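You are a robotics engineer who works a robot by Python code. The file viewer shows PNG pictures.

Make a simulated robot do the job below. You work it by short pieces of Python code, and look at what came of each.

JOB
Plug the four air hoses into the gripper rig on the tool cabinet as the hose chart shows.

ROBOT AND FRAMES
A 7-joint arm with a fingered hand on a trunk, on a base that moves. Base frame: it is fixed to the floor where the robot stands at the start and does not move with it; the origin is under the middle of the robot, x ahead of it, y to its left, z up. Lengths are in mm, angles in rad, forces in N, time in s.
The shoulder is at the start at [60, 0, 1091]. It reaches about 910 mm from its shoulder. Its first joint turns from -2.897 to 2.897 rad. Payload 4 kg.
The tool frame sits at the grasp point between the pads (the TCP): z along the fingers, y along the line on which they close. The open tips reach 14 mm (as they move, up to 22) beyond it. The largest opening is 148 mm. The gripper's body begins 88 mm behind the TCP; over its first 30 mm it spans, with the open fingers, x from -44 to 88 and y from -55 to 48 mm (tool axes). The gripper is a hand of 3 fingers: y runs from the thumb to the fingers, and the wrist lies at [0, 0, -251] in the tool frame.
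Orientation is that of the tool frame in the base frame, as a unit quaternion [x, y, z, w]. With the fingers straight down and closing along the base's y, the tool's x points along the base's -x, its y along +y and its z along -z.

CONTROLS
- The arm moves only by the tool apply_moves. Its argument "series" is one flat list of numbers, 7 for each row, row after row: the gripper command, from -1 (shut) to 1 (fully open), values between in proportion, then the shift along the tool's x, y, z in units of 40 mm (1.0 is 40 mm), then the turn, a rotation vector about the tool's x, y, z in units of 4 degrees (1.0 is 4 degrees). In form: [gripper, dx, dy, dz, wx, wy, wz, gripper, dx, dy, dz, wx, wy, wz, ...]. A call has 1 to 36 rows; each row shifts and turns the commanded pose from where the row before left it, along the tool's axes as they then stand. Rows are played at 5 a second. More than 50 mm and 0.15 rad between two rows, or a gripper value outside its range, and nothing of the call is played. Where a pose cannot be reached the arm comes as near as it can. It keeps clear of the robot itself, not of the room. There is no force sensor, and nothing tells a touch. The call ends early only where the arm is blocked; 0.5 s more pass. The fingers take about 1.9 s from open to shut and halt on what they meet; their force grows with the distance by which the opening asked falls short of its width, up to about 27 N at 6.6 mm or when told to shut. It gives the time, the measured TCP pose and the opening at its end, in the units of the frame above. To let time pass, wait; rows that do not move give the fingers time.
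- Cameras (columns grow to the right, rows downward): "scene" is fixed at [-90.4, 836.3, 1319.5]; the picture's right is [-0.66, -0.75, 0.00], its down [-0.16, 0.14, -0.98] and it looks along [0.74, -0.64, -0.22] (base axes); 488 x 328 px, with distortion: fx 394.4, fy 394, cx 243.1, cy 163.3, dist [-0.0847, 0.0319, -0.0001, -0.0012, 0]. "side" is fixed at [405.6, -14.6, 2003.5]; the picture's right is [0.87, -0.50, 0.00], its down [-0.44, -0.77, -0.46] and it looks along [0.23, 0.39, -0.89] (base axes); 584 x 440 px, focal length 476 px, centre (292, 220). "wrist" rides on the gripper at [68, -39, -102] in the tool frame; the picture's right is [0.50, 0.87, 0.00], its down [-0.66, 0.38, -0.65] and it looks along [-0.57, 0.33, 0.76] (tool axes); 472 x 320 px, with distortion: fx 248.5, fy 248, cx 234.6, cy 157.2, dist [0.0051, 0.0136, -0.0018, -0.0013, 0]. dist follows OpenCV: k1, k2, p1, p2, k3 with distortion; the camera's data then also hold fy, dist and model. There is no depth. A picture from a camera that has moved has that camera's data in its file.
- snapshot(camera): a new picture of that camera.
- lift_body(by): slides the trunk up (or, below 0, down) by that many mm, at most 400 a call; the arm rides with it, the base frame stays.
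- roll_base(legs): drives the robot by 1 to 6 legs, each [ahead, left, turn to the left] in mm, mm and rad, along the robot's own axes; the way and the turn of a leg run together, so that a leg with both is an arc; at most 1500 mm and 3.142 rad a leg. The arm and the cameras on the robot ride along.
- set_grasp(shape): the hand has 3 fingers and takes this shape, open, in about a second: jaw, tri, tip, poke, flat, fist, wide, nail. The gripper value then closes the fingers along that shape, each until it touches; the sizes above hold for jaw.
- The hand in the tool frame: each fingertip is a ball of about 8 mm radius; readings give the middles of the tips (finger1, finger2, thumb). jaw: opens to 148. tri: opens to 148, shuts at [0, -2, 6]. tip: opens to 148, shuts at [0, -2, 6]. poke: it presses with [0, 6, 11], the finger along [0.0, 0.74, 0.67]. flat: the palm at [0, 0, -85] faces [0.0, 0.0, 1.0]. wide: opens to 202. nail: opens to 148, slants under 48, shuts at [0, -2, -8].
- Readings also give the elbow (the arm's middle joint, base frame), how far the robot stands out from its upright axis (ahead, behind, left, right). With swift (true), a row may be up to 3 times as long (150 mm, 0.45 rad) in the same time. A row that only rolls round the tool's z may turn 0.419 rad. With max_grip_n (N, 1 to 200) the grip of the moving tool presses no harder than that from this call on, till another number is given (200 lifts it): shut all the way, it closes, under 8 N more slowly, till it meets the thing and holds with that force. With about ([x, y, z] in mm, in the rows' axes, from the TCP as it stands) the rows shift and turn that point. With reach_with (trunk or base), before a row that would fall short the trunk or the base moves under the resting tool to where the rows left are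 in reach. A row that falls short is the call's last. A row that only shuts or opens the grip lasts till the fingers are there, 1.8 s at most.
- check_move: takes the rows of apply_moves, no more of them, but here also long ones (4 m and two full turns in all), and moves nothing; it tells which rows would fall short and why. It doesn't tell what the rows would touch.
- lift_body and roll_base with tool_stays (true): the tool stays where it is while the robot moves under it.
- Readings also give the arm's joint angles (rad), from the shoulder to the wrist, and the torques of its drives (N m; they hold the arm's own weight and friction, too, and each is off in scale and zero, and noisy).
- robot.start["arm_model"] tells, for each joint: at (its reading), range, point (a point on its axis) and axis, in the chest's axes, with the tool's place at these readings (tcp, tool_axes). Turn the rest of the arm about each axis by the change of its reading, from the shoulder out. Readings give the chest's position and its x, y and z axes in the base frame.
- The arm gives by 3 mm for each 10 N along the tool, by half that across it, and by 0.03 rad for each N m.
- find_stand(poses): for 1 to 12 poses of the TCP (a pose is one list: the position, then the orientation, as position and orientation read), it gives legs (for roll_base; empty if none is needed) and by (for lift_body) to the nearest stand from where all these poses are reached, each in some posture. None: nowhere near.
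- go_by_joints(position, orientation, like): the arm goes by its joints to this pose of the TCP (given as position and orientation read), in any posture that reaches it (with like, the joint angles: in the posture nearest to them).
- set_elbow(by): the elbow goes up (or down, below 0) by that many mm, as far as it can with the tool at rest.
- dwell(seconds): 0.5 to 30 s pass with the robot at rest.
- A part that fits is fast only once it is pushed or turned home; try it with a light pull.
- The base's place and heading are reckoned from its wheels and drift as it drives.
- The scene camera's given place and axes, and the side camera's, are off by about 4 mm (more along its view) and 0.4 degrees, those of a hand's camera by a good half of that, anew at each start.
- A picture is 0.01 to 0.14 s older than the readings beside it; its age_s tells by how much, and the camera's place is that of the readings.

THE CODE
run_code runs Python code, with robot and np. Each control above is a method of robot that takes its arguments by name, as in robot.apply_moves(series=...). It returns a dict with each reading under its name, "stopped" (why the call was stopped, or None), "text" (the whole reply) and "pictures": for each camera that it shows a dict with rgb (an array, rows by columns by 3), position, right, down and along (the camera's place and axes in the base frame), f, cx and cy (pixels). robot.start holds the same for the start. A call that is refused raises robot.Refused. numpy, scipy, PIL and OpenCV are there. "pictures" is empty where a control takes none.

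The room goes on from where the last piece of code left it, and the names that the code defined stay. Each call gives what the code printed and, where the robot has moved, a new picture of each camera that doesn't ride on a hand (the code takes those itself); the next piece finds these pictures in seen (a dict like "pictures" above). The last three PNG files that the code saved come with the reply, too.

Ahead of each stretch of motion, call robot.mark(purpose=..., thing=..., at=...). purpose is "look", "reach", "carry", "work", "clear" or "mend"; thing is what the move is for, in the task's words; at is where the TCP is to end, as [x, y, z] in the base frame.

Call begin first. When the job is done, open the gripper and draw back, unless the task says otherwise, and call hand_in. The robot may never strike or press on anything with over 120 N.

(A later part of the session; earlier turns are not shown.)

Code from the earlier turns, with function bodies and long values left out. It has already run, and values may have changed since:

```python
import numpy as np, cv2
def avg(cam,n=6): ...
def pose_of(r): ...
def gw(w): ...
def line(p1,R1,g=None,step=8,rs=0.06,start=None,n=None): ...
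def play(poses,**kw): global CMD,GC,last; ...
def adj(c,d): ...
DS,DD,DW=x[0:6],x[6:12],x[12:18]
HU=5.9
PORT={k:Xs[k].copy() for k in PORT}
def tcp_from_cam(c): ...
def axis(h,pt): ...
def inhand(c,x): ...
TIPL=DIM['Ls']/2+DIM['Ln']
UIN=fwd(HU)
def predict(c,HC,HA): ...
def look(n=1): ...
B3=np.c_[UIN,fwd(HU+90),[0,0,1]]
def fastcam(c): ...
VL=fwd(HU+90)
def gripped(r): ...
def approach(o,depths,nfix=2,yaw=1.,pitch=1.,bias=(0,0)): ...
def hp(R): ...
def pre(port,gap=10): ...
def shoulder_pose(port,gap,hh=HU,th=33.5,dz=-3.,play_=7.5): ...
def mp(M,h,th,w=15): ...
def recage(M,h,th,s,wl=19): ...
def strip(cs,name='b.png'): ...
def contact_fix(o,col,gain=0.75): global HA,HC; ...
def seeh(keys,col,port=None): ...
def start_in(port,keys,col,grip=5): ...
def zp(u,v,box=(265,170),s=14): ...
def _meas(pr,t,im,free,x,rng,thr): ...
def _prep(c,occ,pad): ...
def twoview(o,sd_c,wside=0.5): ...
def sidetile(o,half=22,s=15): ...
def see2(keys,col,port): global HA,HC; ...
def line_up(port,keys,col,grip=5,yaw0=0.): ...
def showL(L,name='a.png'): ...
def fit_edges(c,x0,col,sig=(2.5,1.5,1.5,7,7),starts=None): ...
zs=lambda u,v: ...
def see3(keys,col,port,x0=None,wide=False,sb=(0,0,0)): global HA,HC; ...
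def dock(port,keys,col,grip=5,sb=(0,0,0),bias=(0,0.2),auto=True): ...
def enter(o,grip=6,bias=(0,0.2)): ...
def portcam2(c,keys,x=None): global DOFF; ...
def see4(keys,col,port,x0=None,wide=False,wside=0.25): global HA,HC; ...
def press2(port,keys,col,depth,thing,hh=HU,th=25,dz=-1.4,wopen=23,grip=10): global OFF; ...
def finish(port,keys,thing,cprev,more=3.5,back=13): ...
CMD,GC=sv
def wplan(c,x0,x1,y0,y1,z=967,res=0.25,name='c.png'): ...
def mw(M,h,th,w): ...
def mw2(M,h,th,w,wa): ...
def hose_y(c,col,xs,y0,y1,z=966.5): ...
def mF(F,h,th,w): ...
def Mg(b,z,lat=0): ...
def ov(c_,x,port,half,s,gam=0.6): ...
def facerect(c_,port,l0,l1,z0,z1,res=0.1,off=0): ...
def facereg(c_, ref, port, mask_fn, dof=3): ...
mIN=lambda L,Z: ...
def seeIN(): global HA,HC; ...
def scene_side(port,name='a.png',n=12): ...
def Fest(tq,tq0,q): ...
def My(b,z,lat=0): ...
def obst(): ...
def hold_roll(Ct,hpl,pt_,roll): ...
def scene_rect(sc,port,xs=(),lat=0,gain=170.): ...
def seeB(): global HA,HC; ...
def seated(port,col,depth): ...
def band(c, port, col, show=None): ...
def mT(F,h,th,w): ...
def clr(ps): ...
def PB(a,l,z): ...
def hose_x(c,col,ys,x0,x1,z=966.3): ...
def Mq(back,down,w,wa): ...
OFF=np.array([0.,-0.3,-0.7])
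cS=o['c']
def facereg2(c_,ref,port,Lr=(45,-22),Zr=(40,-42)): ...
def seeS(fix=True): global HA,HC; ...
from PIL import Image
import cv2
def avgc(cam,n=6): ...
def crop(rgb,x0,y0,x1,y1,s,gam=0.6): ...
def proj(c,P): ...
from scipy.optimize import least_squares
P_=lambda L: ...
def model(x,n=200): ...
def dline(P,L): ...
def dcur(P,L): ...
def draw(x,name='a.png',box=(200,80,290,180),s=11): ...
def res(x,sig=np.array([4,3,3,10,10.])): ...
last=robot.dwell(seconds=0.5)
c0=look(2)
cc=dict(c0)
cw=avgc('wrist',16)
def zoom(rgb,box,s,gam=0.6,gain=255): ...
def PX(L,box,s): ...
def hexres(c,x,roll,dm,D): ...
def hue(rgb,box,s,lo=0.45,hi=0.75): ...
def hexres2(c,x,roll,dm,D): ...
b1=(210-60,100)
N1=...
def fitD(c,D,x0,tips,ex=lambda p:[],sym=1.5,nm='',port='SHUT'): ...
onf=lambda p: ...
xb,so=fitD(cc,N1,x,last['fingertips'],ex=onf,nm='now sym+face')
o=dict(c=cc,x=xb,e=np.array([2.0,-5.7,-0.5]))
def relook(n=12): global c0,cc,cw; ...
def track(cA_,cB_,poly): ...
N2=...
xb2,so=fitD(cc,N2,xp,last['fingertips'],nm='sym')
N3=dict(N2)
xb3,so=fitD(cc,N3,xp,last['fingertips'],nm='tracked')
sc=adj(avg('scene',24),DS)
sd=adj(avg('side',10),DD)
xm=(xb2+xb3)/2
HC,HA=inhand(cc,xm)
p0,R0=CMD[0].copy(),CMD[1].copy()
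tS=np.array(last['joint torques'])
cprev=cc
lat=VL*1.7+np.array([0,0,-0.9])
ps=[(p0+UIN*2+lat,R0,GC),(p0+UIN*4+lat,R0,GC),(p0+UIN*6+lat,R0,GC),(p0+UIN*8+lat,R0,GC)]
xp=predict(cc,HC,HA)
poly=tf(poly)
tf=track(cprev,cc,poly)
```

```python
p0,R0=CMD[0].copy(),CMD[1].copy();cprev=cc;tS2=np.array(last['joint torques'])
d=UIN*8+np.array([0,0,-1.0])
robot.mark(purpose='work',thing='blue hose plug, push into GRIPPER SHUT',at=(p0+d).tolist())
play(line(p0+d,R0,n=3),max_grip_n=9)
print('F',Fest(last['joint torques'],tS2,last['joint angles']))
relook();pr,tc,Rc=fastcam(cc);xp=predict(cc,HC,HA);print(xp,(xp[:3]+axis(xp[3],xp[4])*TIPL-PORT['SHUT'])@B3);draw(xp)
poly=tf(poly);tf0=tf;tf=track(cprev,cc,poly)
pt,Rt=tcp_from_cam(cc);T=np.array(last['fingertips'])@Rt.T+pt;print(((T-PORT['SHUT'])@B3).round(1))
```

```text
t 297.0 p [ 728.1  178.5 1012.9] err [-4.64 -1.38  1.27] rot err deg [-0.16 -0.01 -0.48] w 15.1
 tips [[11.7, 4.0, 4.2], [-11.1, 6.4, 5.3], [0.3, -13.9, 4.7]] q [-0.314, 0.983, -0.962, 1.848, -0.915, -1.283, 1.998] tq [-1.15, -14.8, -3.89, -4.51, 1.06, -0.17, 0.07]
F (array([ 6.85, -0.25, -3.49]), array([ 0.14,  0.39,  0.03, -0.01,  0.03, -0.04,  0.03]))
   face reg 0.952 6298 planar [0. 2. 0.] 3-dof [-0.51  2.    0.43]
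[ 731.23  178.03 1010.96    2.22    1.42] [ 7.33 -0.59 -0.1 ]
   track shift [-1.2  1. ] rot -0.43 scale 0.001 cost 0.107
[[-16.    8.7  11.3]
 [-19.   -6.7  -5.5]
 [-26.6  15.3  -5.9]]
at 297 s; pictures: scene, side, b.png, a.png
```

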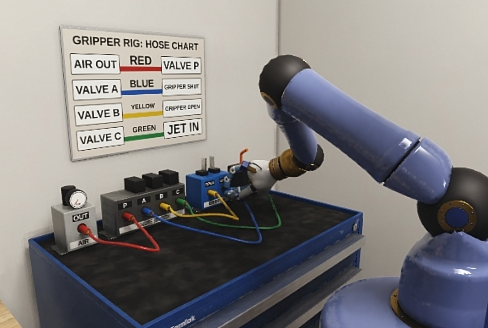

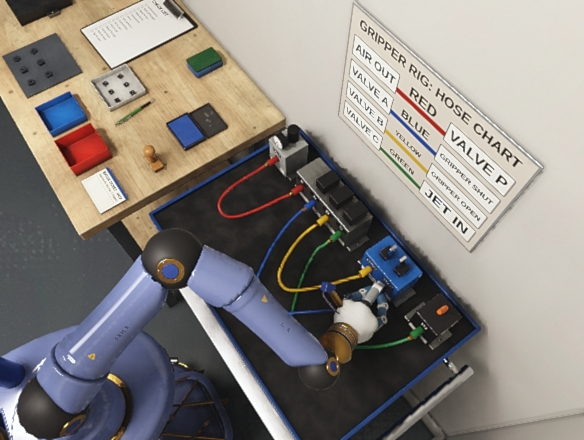

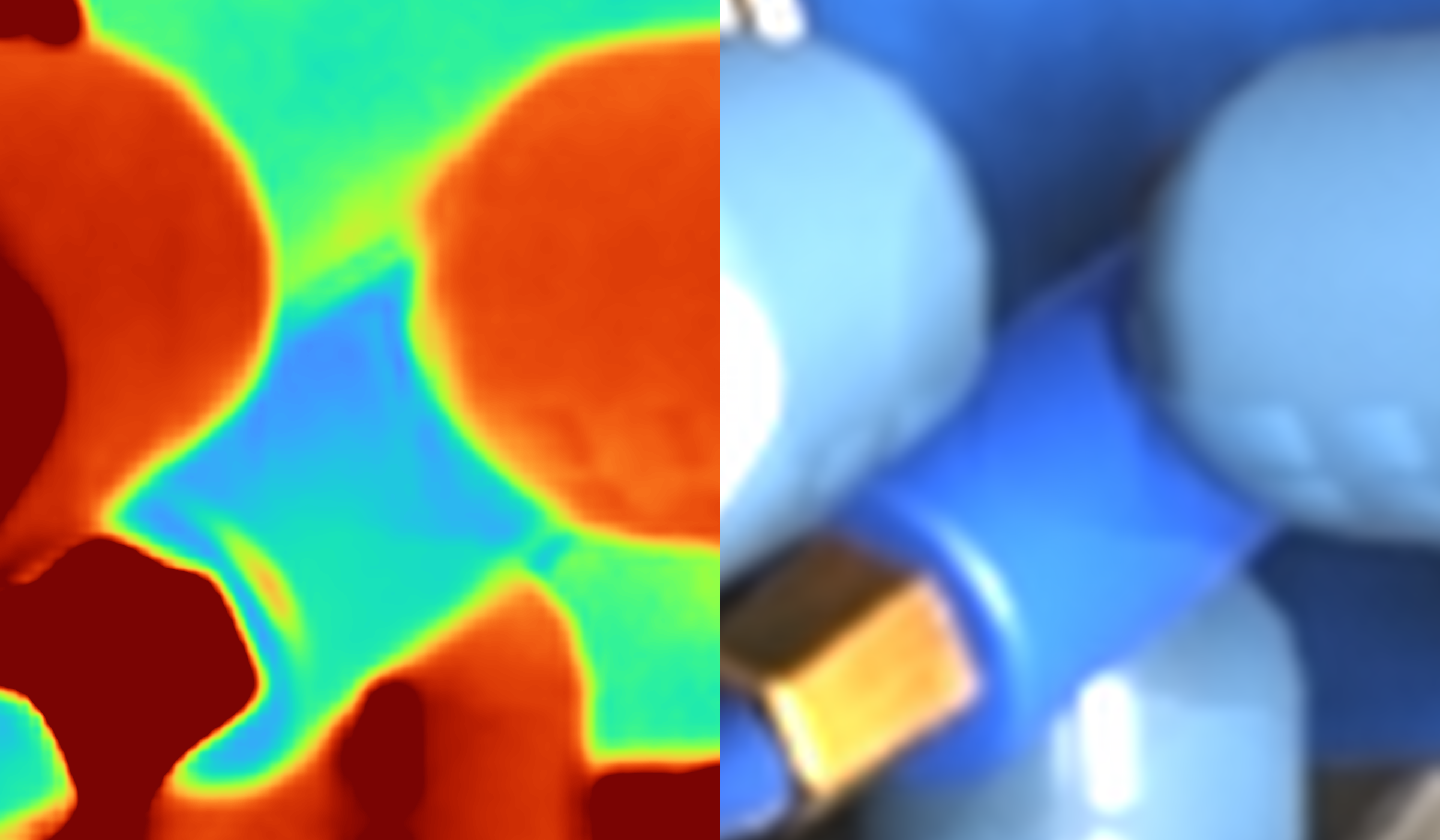

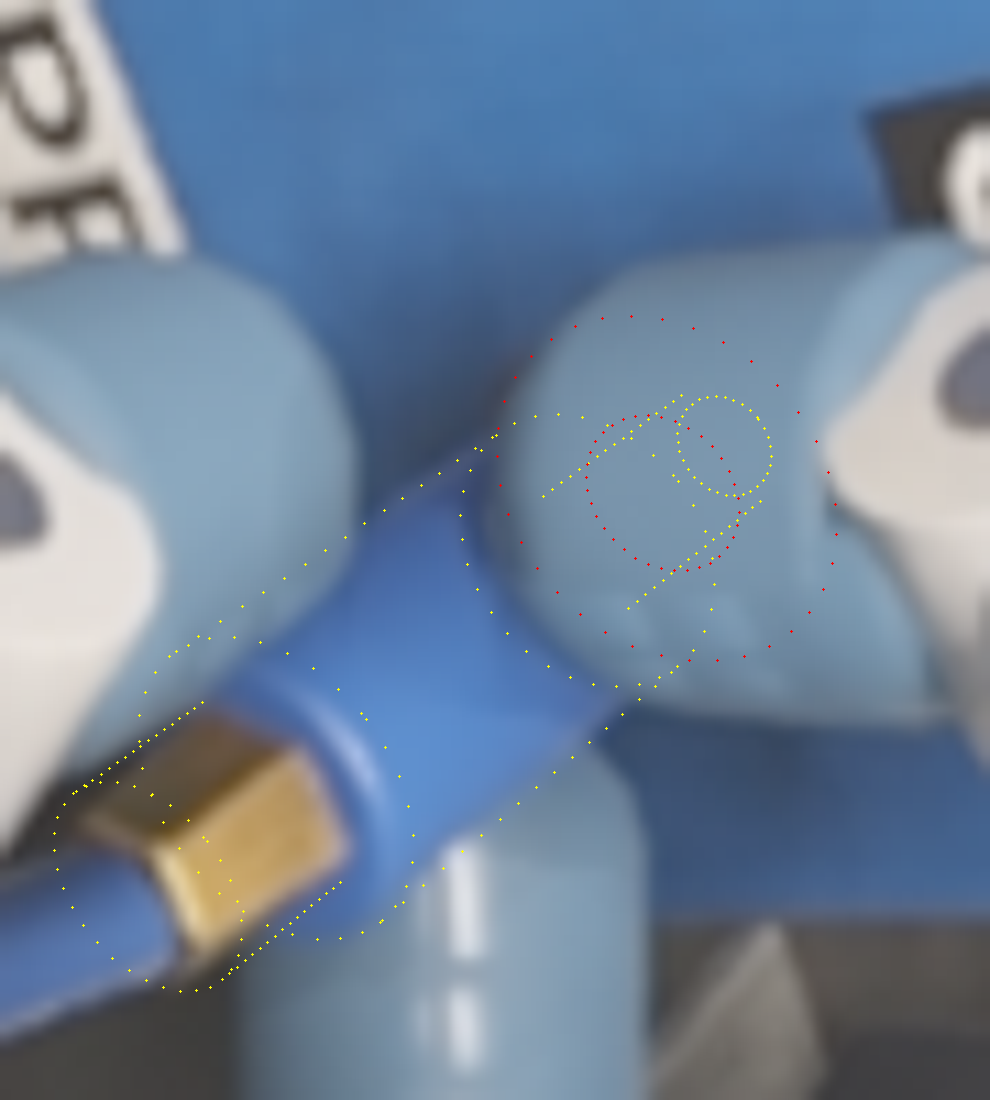

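```python
p0,R0=CMD[0].copy(),CMD[1].copy();cprev=cc
d=UIN*9+VL*0.3
robot.mark(purpose='work',thing='blue hose plug, push into GRIPPER SHUT',at=(p0+d).tolist())
play(line(p0+d,R0,n=3),max_grip_n=11)
print('F',Fest(last['joint torques'],tS2,last['joint angles']))
relook();pr,tc,Rc=fastcam(cc);xp=predict(cc,HC,HA);print(xp,(xp[:3]+axis(xp[3],xp[4])*TIPL-PORT['SHUT'])@B3);draw(xp)
poly=tf(poly);tf1=tf;tf=track(cprev,cc,poly)
pt,Rt=tcp_from_cam(cc);T=np.array(last['fingertips'])@Rt.T+pt;print(((T-PORT['SHUT'])@B3).round(1))
```

```text
t 297.9 p [ 735.4  177.5 1014.2] err [-6.26 -3.61  2.57] rot err deg [-0.2   0.07 -0.48] w 15.9
 tips [[10.6, 3.8, 4.1], [-12.0, 6.0, 5.0], [-0.6, -13.2, 5.1]] q [-0.309, 0.986, -0.956, 1.82, -0.92, -1.267, 2.018] tq [-2.27, -16.83, -3.27, -6.92, 1.7, -0.3, 0.13]
F (array([12.91,  0.45, -2.96]), array([ 0.34, -0.61,  0.09, -0.31, -0.12,  0.03,  0.09]))
   face reg 0.915 5077 planar [0.  2.5 0. ] 3-dof [-0.64  2.81  0.59]
[ 737.9   178.04 1012.6     2.1     1.34] [13.96 -1.32  1.5 ]
   track shift [-0.82  2.72] rot -2.42 scale -0.005 cost 0.103
[[ -9.8   7.5  12. ]
 [-13.   -7.7  -4.6]
 [-19.5  13.7  -4.8]]
at 298 s; pictures: scene, side, b.png, a.png
```

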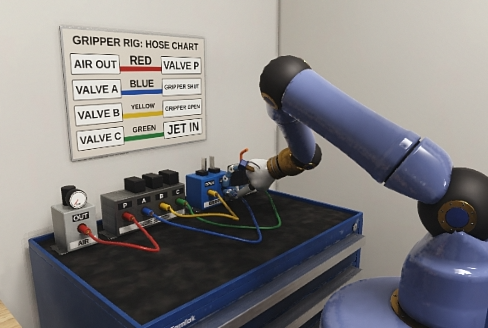

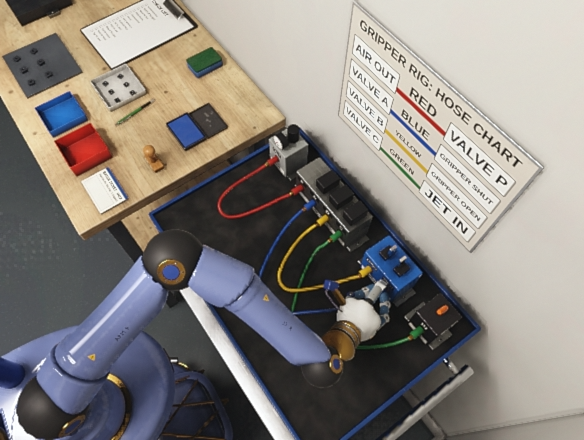

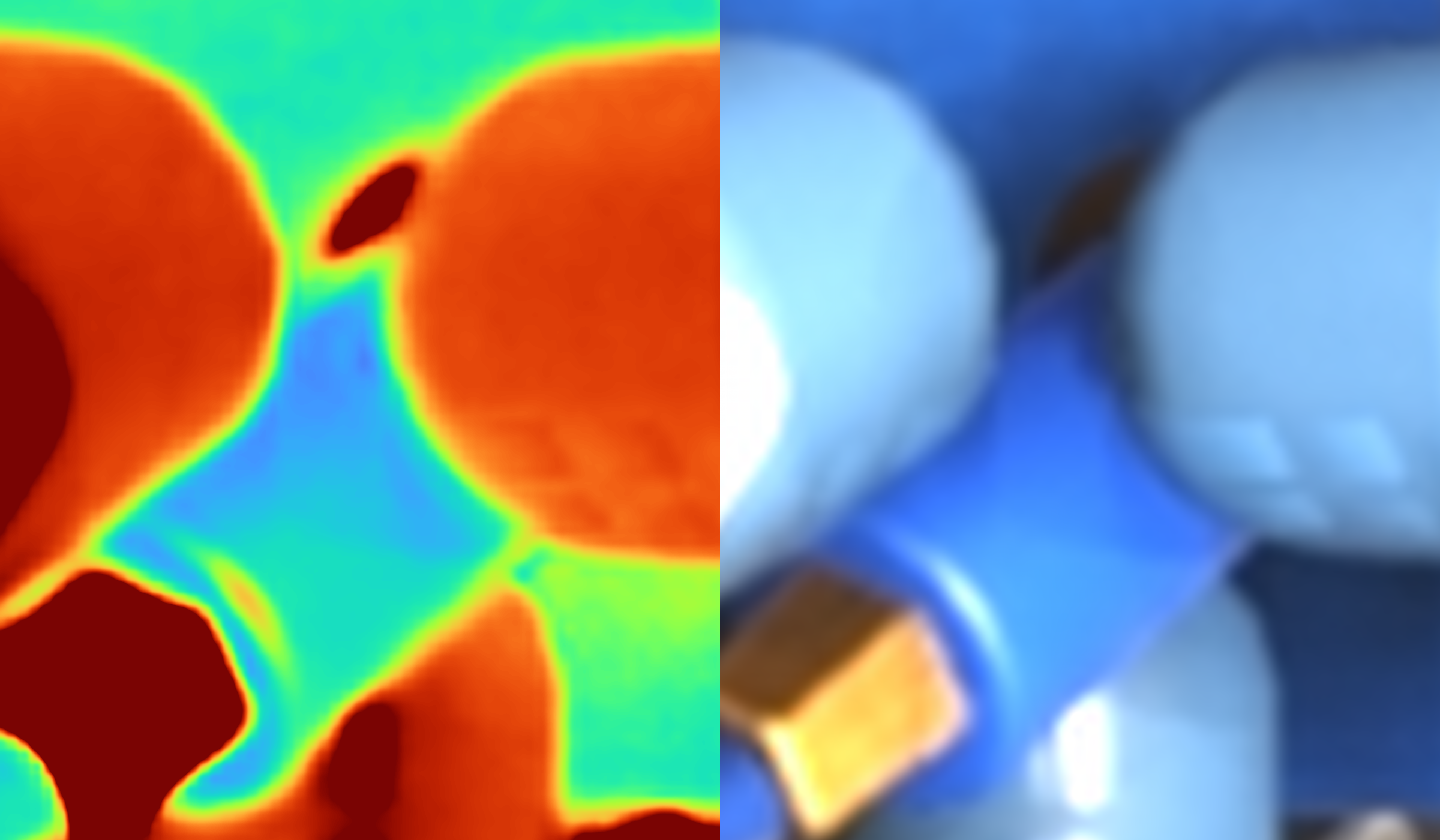

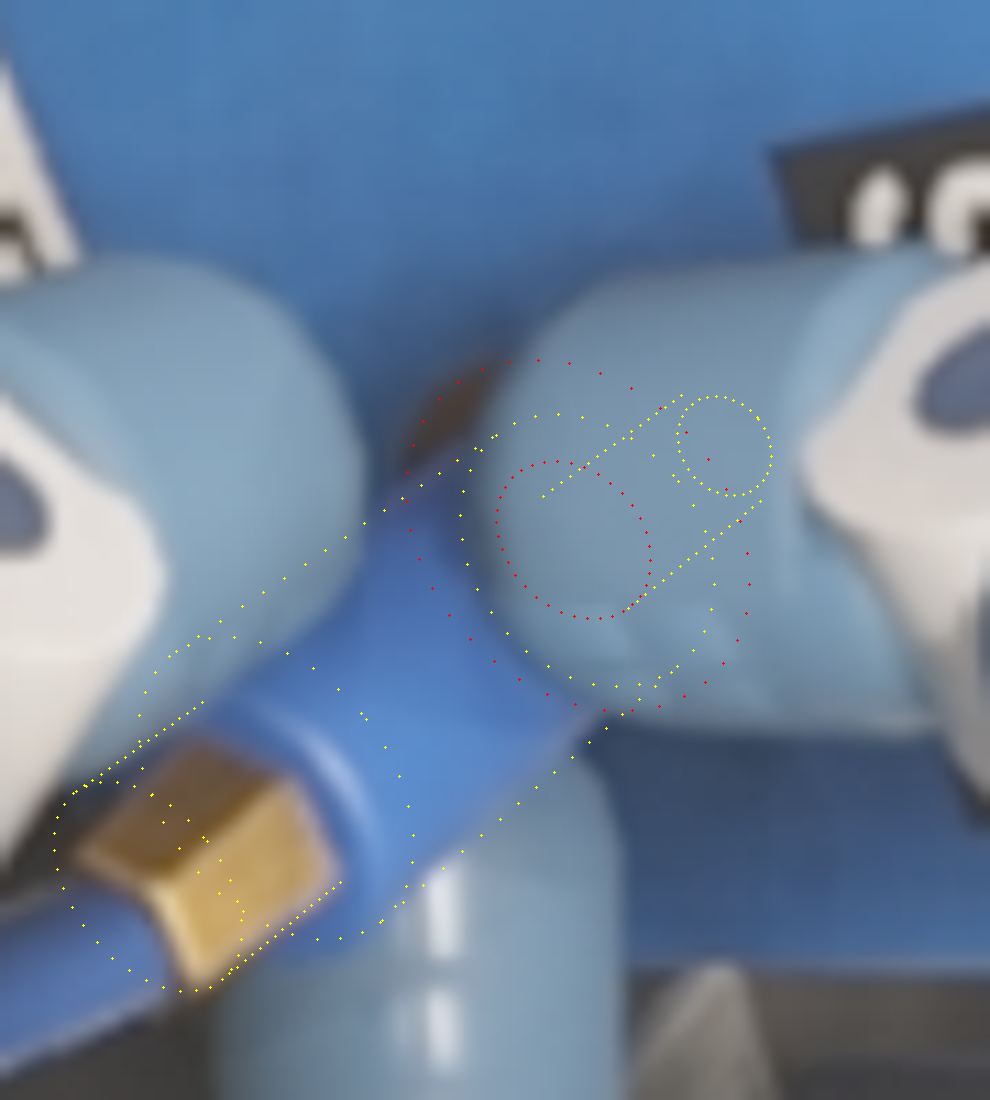

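```python
pa,Ra=pose_of(last);p1,R1=shoulder_pose('SHUT',7.5,hh=9,th=27,dz=1.1,play_=6.5)
print(pa,p1,(p1-pa)@B3)
R0=CMD[1].copy();pa=pa+OFF
ps=[((CMD[0]+pa)/2+UIN*0.5,R0,gw(24)),(pa+UIN*0.5,R0,gw(24))]+line(p1,R1,g=gw(24),n=4,start=(pa,R0))
robot.mark(purpose='reach',thing='blue hose plug, behind its shoulder',at=p1.tolist())
play(ps,max_grip_n=11)
relook();pr,tc,Rc=fastcam(cc)
xs=np.r_[pre('SHUT',-7.5),HU,0];print((xs[:3]-PORT['SHUT'])@B3);draw(xs,box=(200,50,310,170),s=9)
pt,Rt=tcp_from_cam(cc);T=np.array(last['fingertips'])@Rt.T+pt;print(((T-PORT['SHUT'])@B3).round(1))
```

```text
[ 735.4  177.5 1014.2] [ 709.09  174.06 1020.45] [-26.53  -0.72   6.25]
t 299.5 p [ 709.5  171.6 1021.1] err [ 0.41 -2.46  0.65] rot err deg [ 0.05  0.24 -0.38] w 24.1
 tips [[16.0, 9.8, 6.4], [-16.6, 9.5, 6.2], [0.3, -19.7, 6.6]] q [-0.471, 0.888, -0.991, 2.047, -0.733, -1.08, 2.005] tq [-0.64, -14.29, -4.82, -3.52, 0.6, -0.61, 0.14]
   face reg 0.911 16033 planar [0.  1.5 0. ] 3-dof [ 0.17  1.56 -0.32]
[-21.   0.   0.]
[[-29.1   0.2  22.6]
 [-41.4 -16.4  -2.5]
 [-42.7  17.3  -2.7]]
at 300 s; pictures: scene, side, b.png, a.png
```

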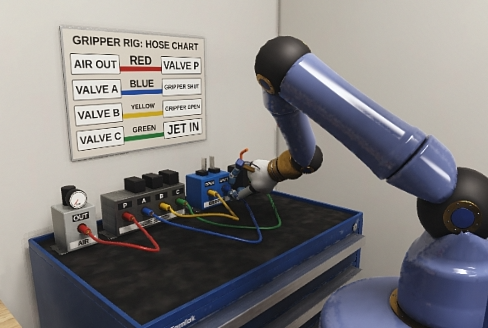

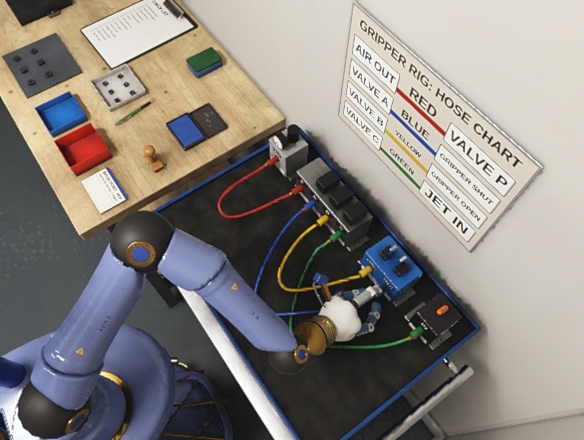

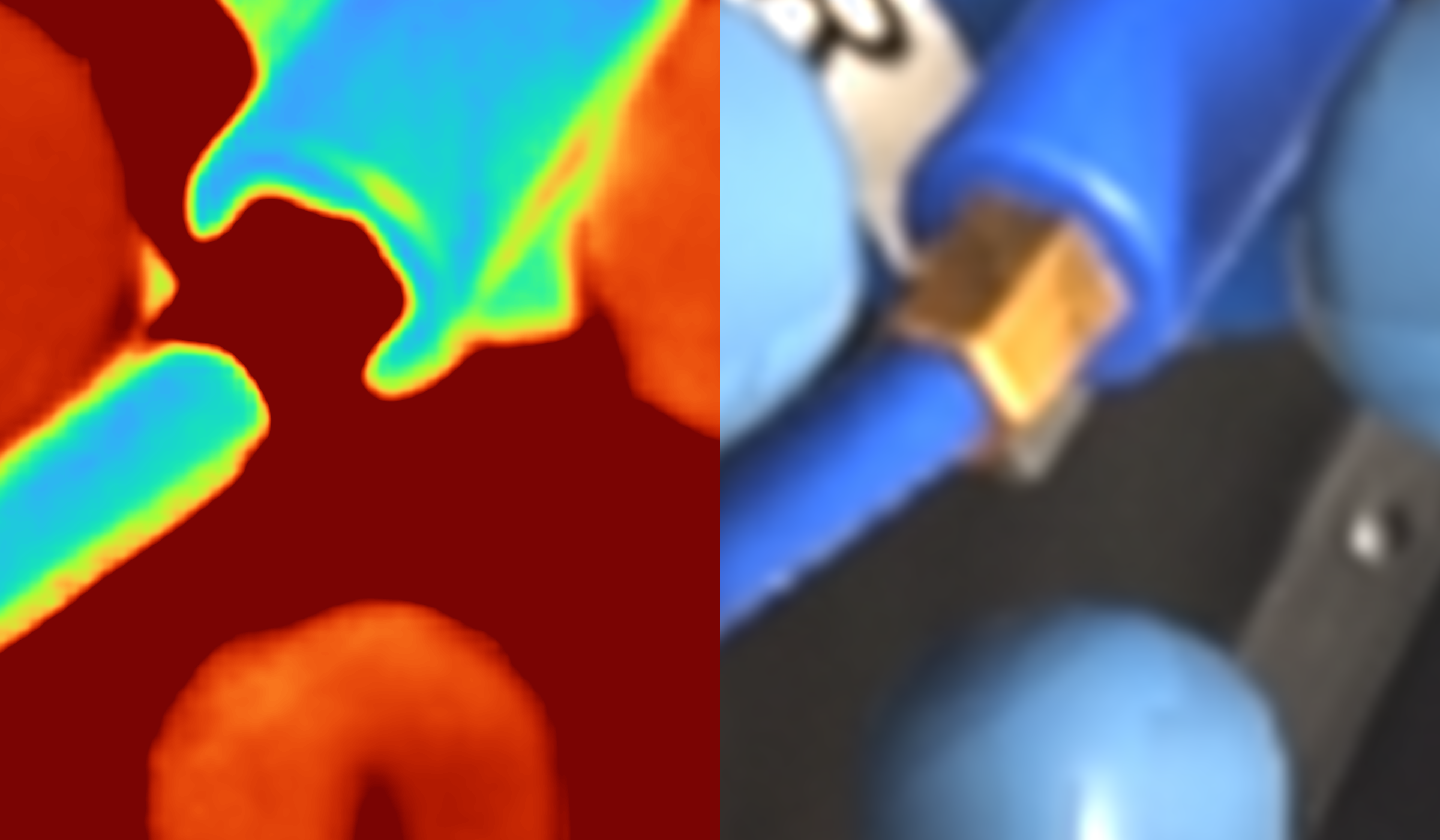

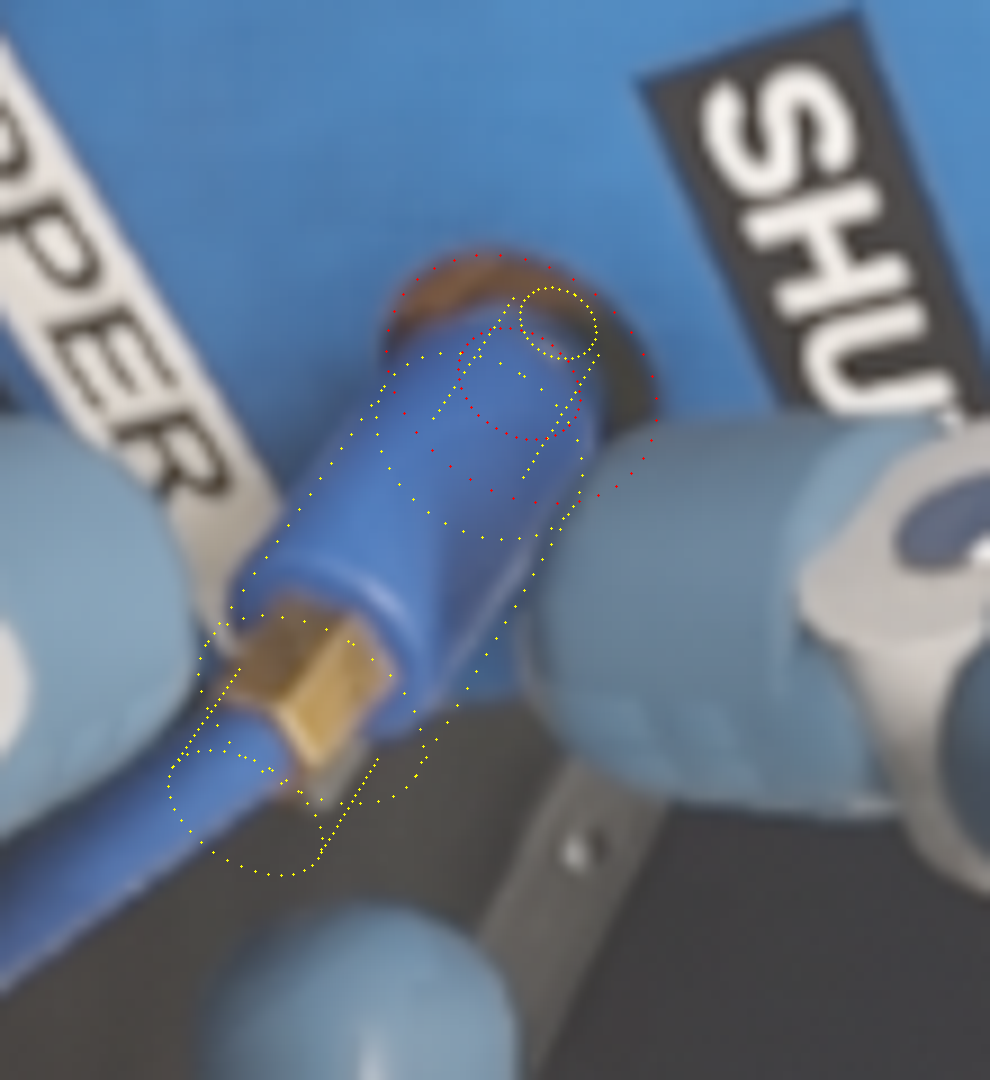

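```python
b3=(200,50)
N4=dict(F=PX([(1070,218),(1130,297)],b1,12),R=PX([(965,345),(1020,425)],b1,12),E1=PX([(930,135),(975,75),(1030,0)],b1,12),E2=PX([(1195,325),(1245,250),(1305,160),(1390,15)],b1,12),H=PX([(1000,143),(1070,168),(1120,205),(1155,270)],b1,12),FR=PX([(450,315),(500,303),(550,330),(590,385)],b3,9))
xq,so=fitD(cc,N4,np.r_[pre('SHUT',-13),HU,0],last['fingertips'],sym=1000,ex=lambda p:((p[:3]+axis(p[3],p[4])*20-PORT['SHUT'])@B3)[1:]/0.4);print(so.fun.round(1))
draw(xq,box=(200,50,310,170),s=9)
Image.fromarray(np.hstack([band(dict(cc,rgb=cw['rgb'].astype(np.float32)),'SHUT','b'),band(dict(cc,rgb=cw['rgb'].astype(np.float32)),'OPEN','y')])).save('b.png')
```

```text
C [-15.81   0.43  -0.53] ang [4.27 2.05 2.01] tip [12.66 -0.38  0.49] sd [0.7 0.3 0.3] n,s 0.6 0.2 fd [23.6 17.6 16.1] [-12.4 -25.2 -27.4] chi 22.8
[-0.  -1.8 -1.2 -1.5  0.1  1.5  0.7  1.7  0.1 -0.2 -0.8  1.   0.9  0.8 -0.9 -0.1 -0.2 -0.  -1.2 -0.6  1.7  0.6 -0.8 -0.3  0.5  0. ]
SHUT shift per mm of gap (left,up) [-0.52 -0.72]
OPEN shift per mm of gap (left,up) [-0.07 -0.72]
at 300 s; pictures: a.png, b.png
```

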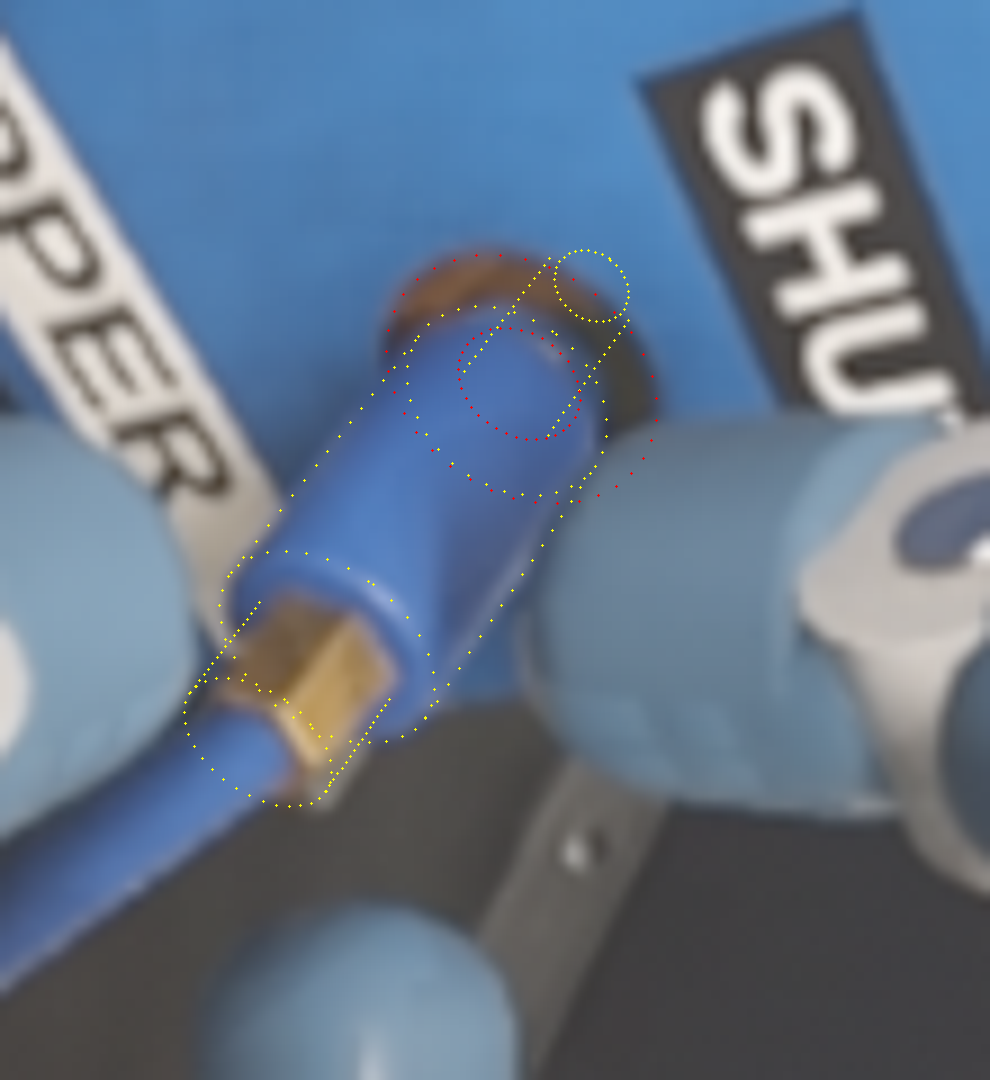

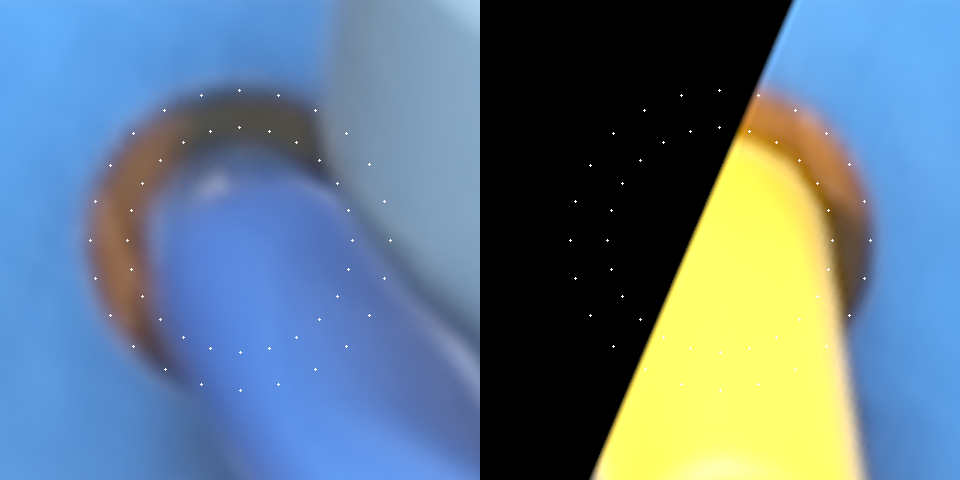

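```python
p0,R0=CMD[0].copy(),CMD[1].copy()
p1=p0+UIN*5.0+VL*0.0
robot.mark(purpose='reach',thing='blue hose plug, behind its shoulder',at=p1.tolist())
play([(p0+UIN*3,R0,gw(20)),(p1,R0,gw(15)),(p1,R0,-1.0)],max_grip_n=10)
tS3=np.array(last['joint torques'])
relook();pr,tc,Rc=fastcam(cc);draw(xq,box=(200,50,310,170),s=9)
pt,Rt=tcp_from_cam(cc);T=np.array(last['fingertips'])@Rt.T+pt;print(((T-PORT['SHUT'])@B3).round(1))
```

```text
t 301.1 p [ 712.7  174.7 1019.6] err [-1.36  0.13 -0.85] rot err deg [-0.08  0.3  -0.45] w 15.2
 tips [[3.3, 2.4, 0.8], [-9.0, 5.9, 2.9], [-0.2, -12.1, 3.8]] q [-0.468, 0.894, -0.984, 2.03, -0.735, -1.07, 2.012] tq [0.31, -15.06, -5.54, -3.89, 0.99, -0.55, 0.08]
   face reg 0.953 14092 planar [0.  1.5 0. ] 3-dof [ 0.77  1.1  -0.29]
[[-35.9   0.4  11.5]
 [-37.6  -8.9   2.6]
 [-38.4  11.1   1. ]]
at 301 s; pictures: scene, side, b.png, a.png
```

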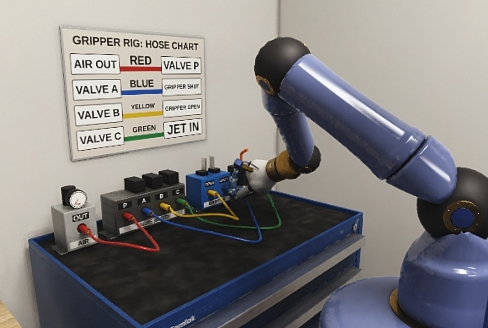

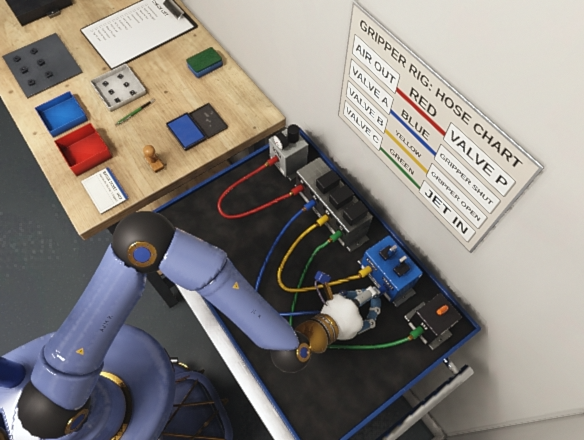

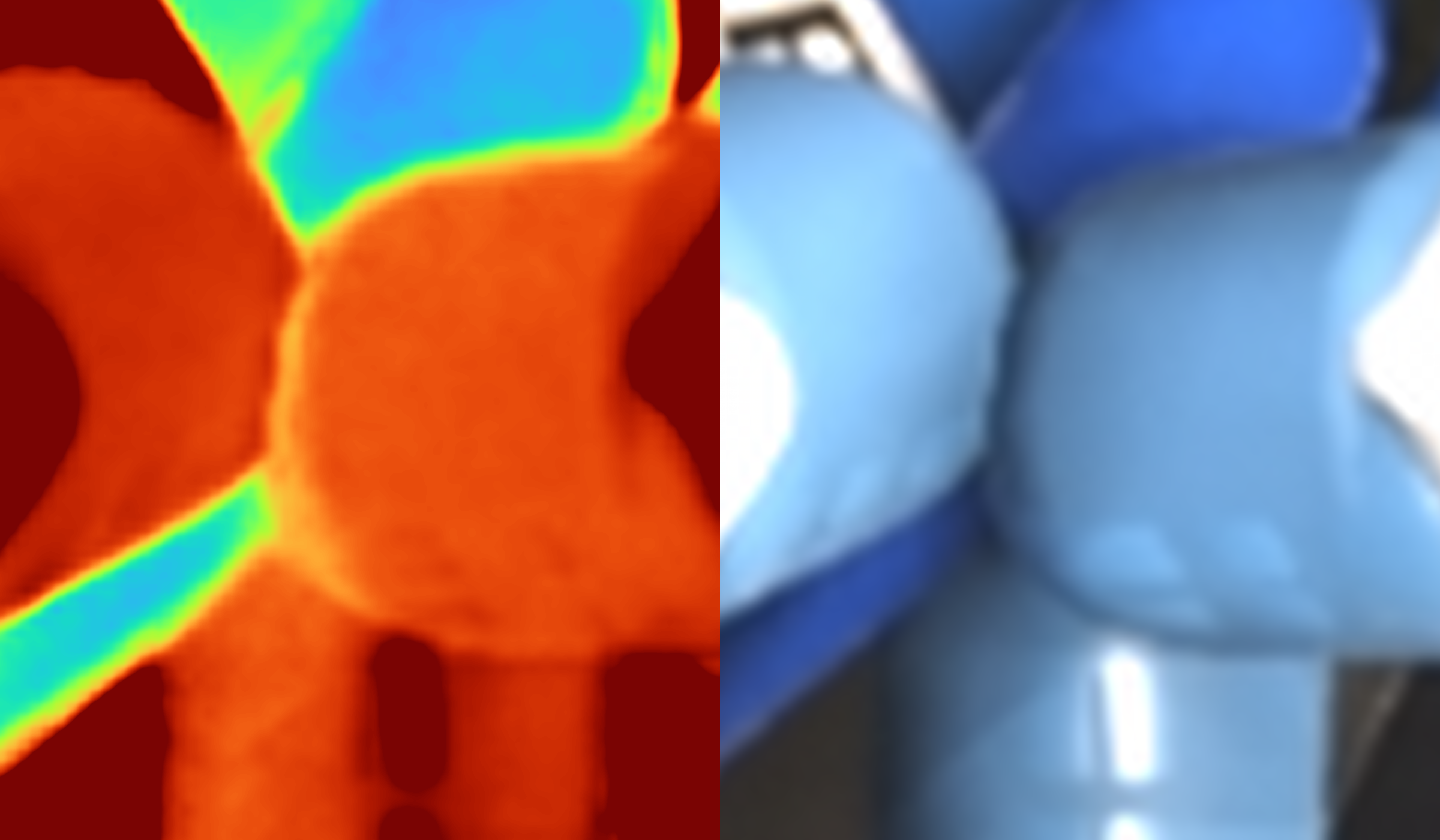

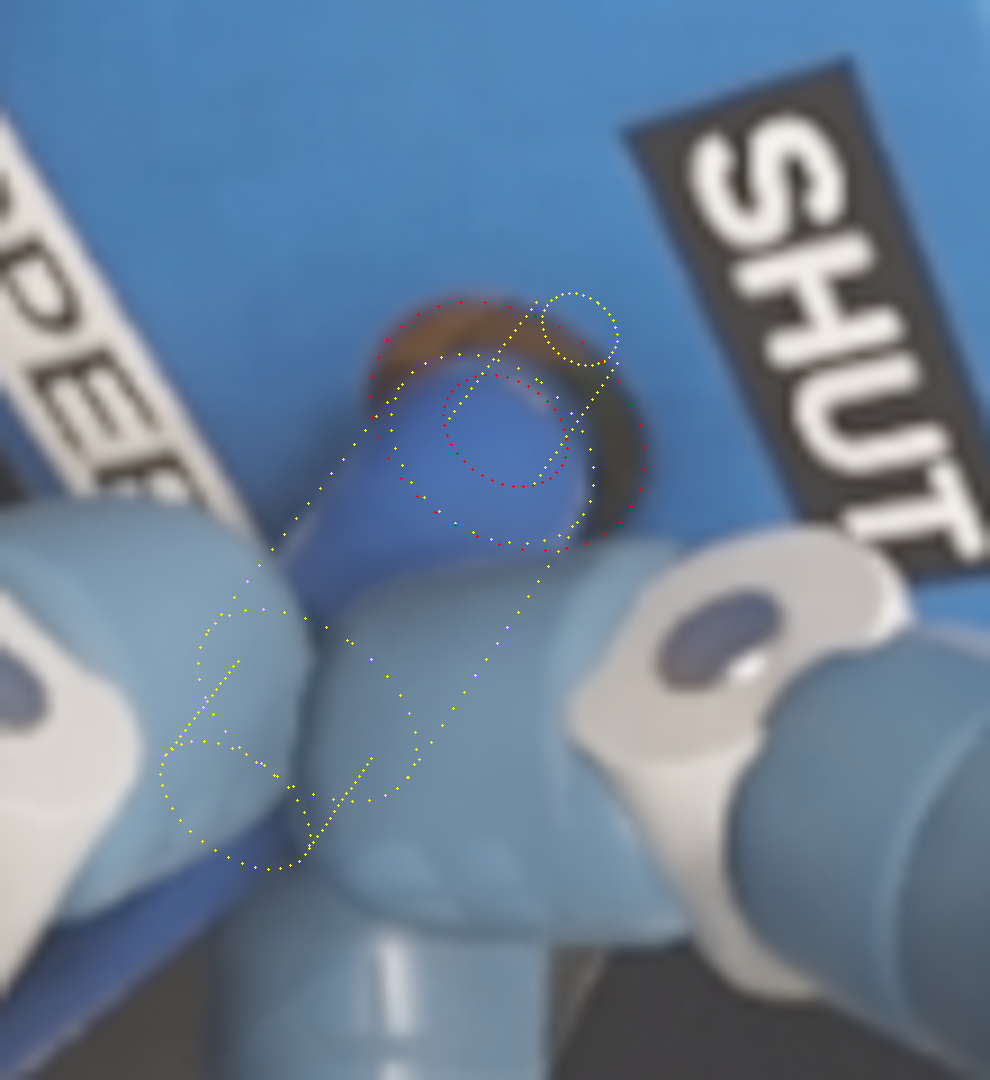

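```python
p0,R0=CMD[0].copy(),CMD[1].copy()
d=UIN*17+VL*1.8+np.array([0,0,-3.0])
robot.mark(purpose='work',thing='blue hose plug, press home in GRIPPER SHUT',at=(p0+d).tolist())
play(line(p0+d,R0,n=5),max_grip_n=10)
print('F',Fest(last['joint torques'],tS3,last['joint angles']))
relook();pr,tc,Rc=fastcam(cc);draw(np.r_[pre('SHUT',-15),HU,0],box=(200,50,310,170),s=9)
pt,Rt=tcp_from_cam(cc);T=np.array(last['fingertips'])@Rt.T+pt;print(((T-PORT['SHUT'])@B3).round(1))
Image.fromarray(band(dict(cc,rgb=cw['rgb'].astype(np.float32)),'SHUT','b')).save('b.png')
```

```text
t 302.5 p [ 719.6  173.9 1018.5] err [-11.19  -4.21   1.05] rot err deg [-0.15  0.56 -0.69] w 12.1
 tips [[3.9, 0.3, 0.8], [-7.9, 4.9, 3.1], [0.2, -13.2, 4.7]] q [-0.459, 0.901, -0.972, 1.997, -0.738, -1.042, 2.028] tq [-3.91, -15.97, -2.49, -10.21, 1.8, -1.57, 0.12]
F (array([19.09,  2.13, -3.51]), array([-0.04, -0.44, -0.07, -0.14, -0.08,  0.05,  0.04]))
   face reg 0.962 11934 planar [0.  2.  0.5] 3-dof [0.52 1.93 0.26]
[[-30.1   1.5  10.7]
 [-31.3  -8.5   2.7]
 [-31.7  11.2   0.1]]
SHUT shift per mm of gap (left,up) [-0.58 -0.79]
at 303 s; pictures: scene, side, a.png, b.png
```

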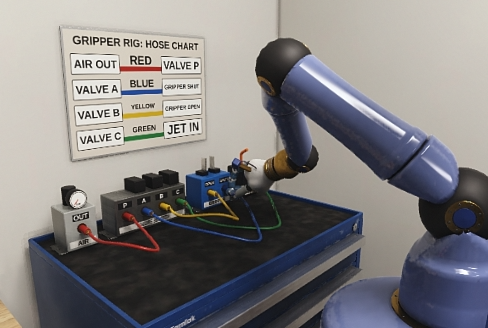

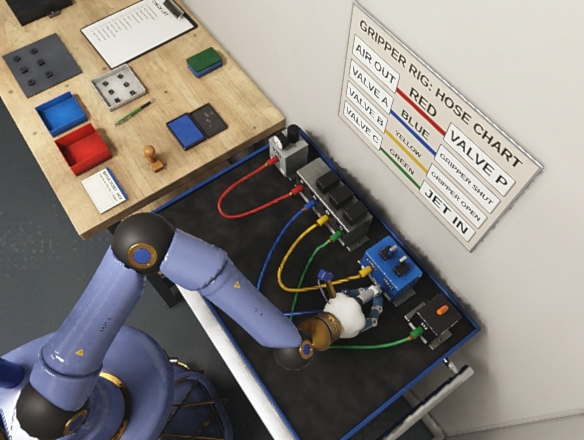

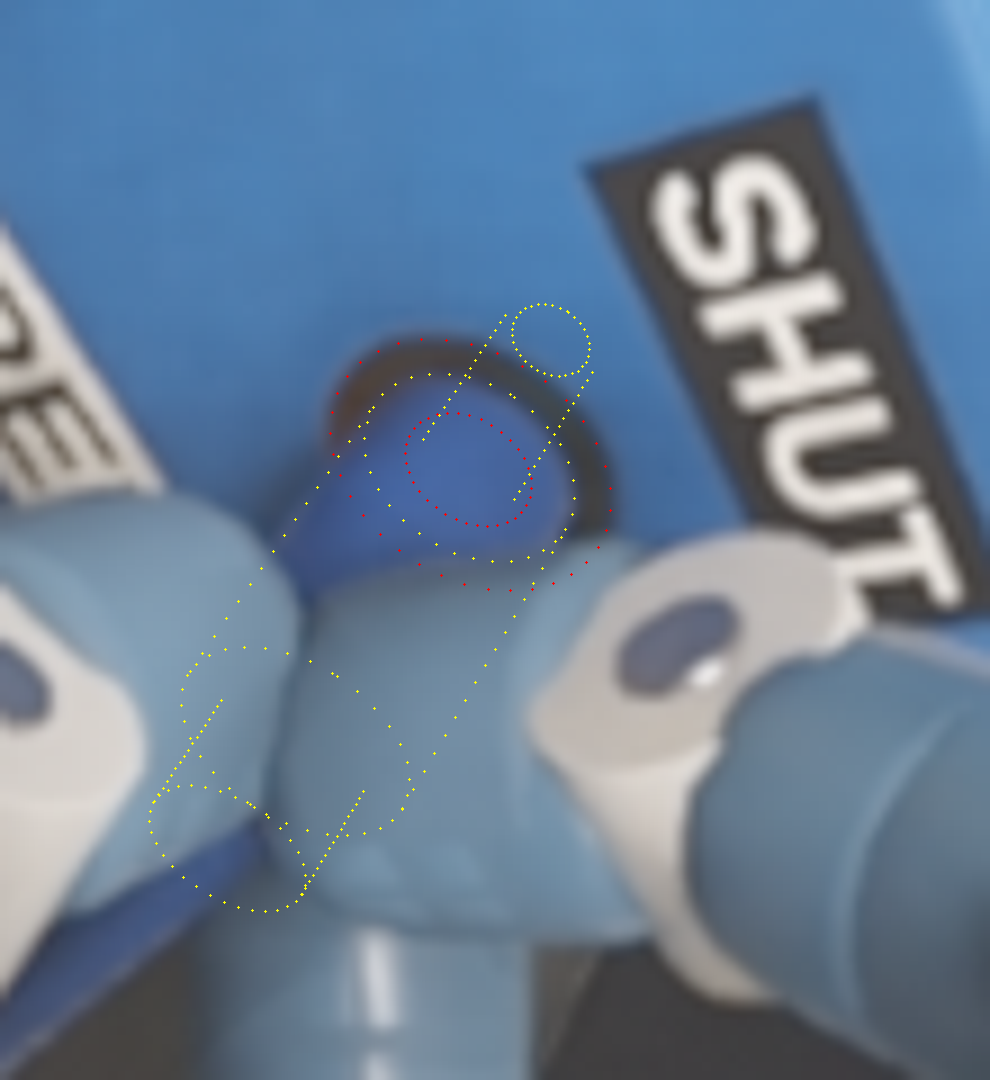

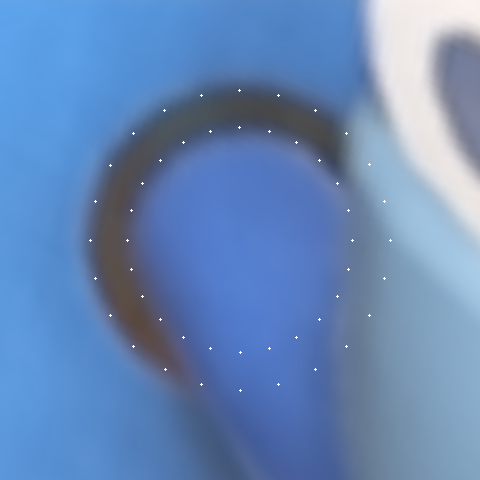

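```python
p0,R0=CMD[0].copy(),CMD[1].copy();pa,_=pose_of(last);cflush=cc
p2=p0+UIN*3+VL*0.3+np.array([0,0,-0.5])
p3=pa+OFF+VL*1.0;p4=p3-UIN*8
robot.mark(purpose='work',thing='blue hose plug, press home and try with a light pull',at=p4.tolist())
play([(p2,R0,GC),(p2,R0,GC)]+line(p3,R0,n=3,start=(p2,R0))+line(p4,R0,n=3,start=(p3,R0)),max_grip_n=10)
print('F',Fest(last['joint torques'],tS3,last['joint angles']))
relook();pr,tc,Rc=fastcam(cc);draw(np.r_[pre('SHUT',-15),HU,0],box=(200,50,310,170),s=9)
pt,Rt=tcp_from_cam(cc);T=np.array(last['fingertips'])@Rt.T+pt;print(((T-PORT['SHUT'])@B3).round(1))
Image.fromarray(np.hstack([band(dict(c_,rgb=c_['rgb'].astype(np.float32)),'SHUT','b') for c_ in(cflush,cc)])).save('b.png')
```

```text
t 304.6 p [ 713.   173.2 1017.8] err [ 1.46 -0.57  0.  ] rot err deg [-0.08  0.2  -0.16] w 7.6
 tips [[3.7, 0.9, 1.6], [-5.8, 6.5, 4.4], [-0.5, -11.3, 5.6]] q [-0.463, 0.902, -0.983, 2.033, -0.724, -1.084, 2.004] tq [1.01, -13.66, -5.43, -0.73, 0.04, 0.13, 0.07]
F (array([-7.03,  0.09, -1.94]), array([-0.31, -0.39, -0.05,  0.03, -0.  ,  0.06, -0.01]))
   face reg 0.928 15112 planar [0. 2. 1.] 3-dof [1.22 1.64 0.17]
[[-36.1   1.2   9.1]
 [-35.6  -8.4   3. ]
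 [-37.4   9.6  -1.4]]
SHUT shift per mm of gap (left,up) [-0.58 -0.79]
SHUT shift per mm of gap (left,up) [-0.54 -0.72]
at 305 s; pictures: scene, side, a.png, b.png
```

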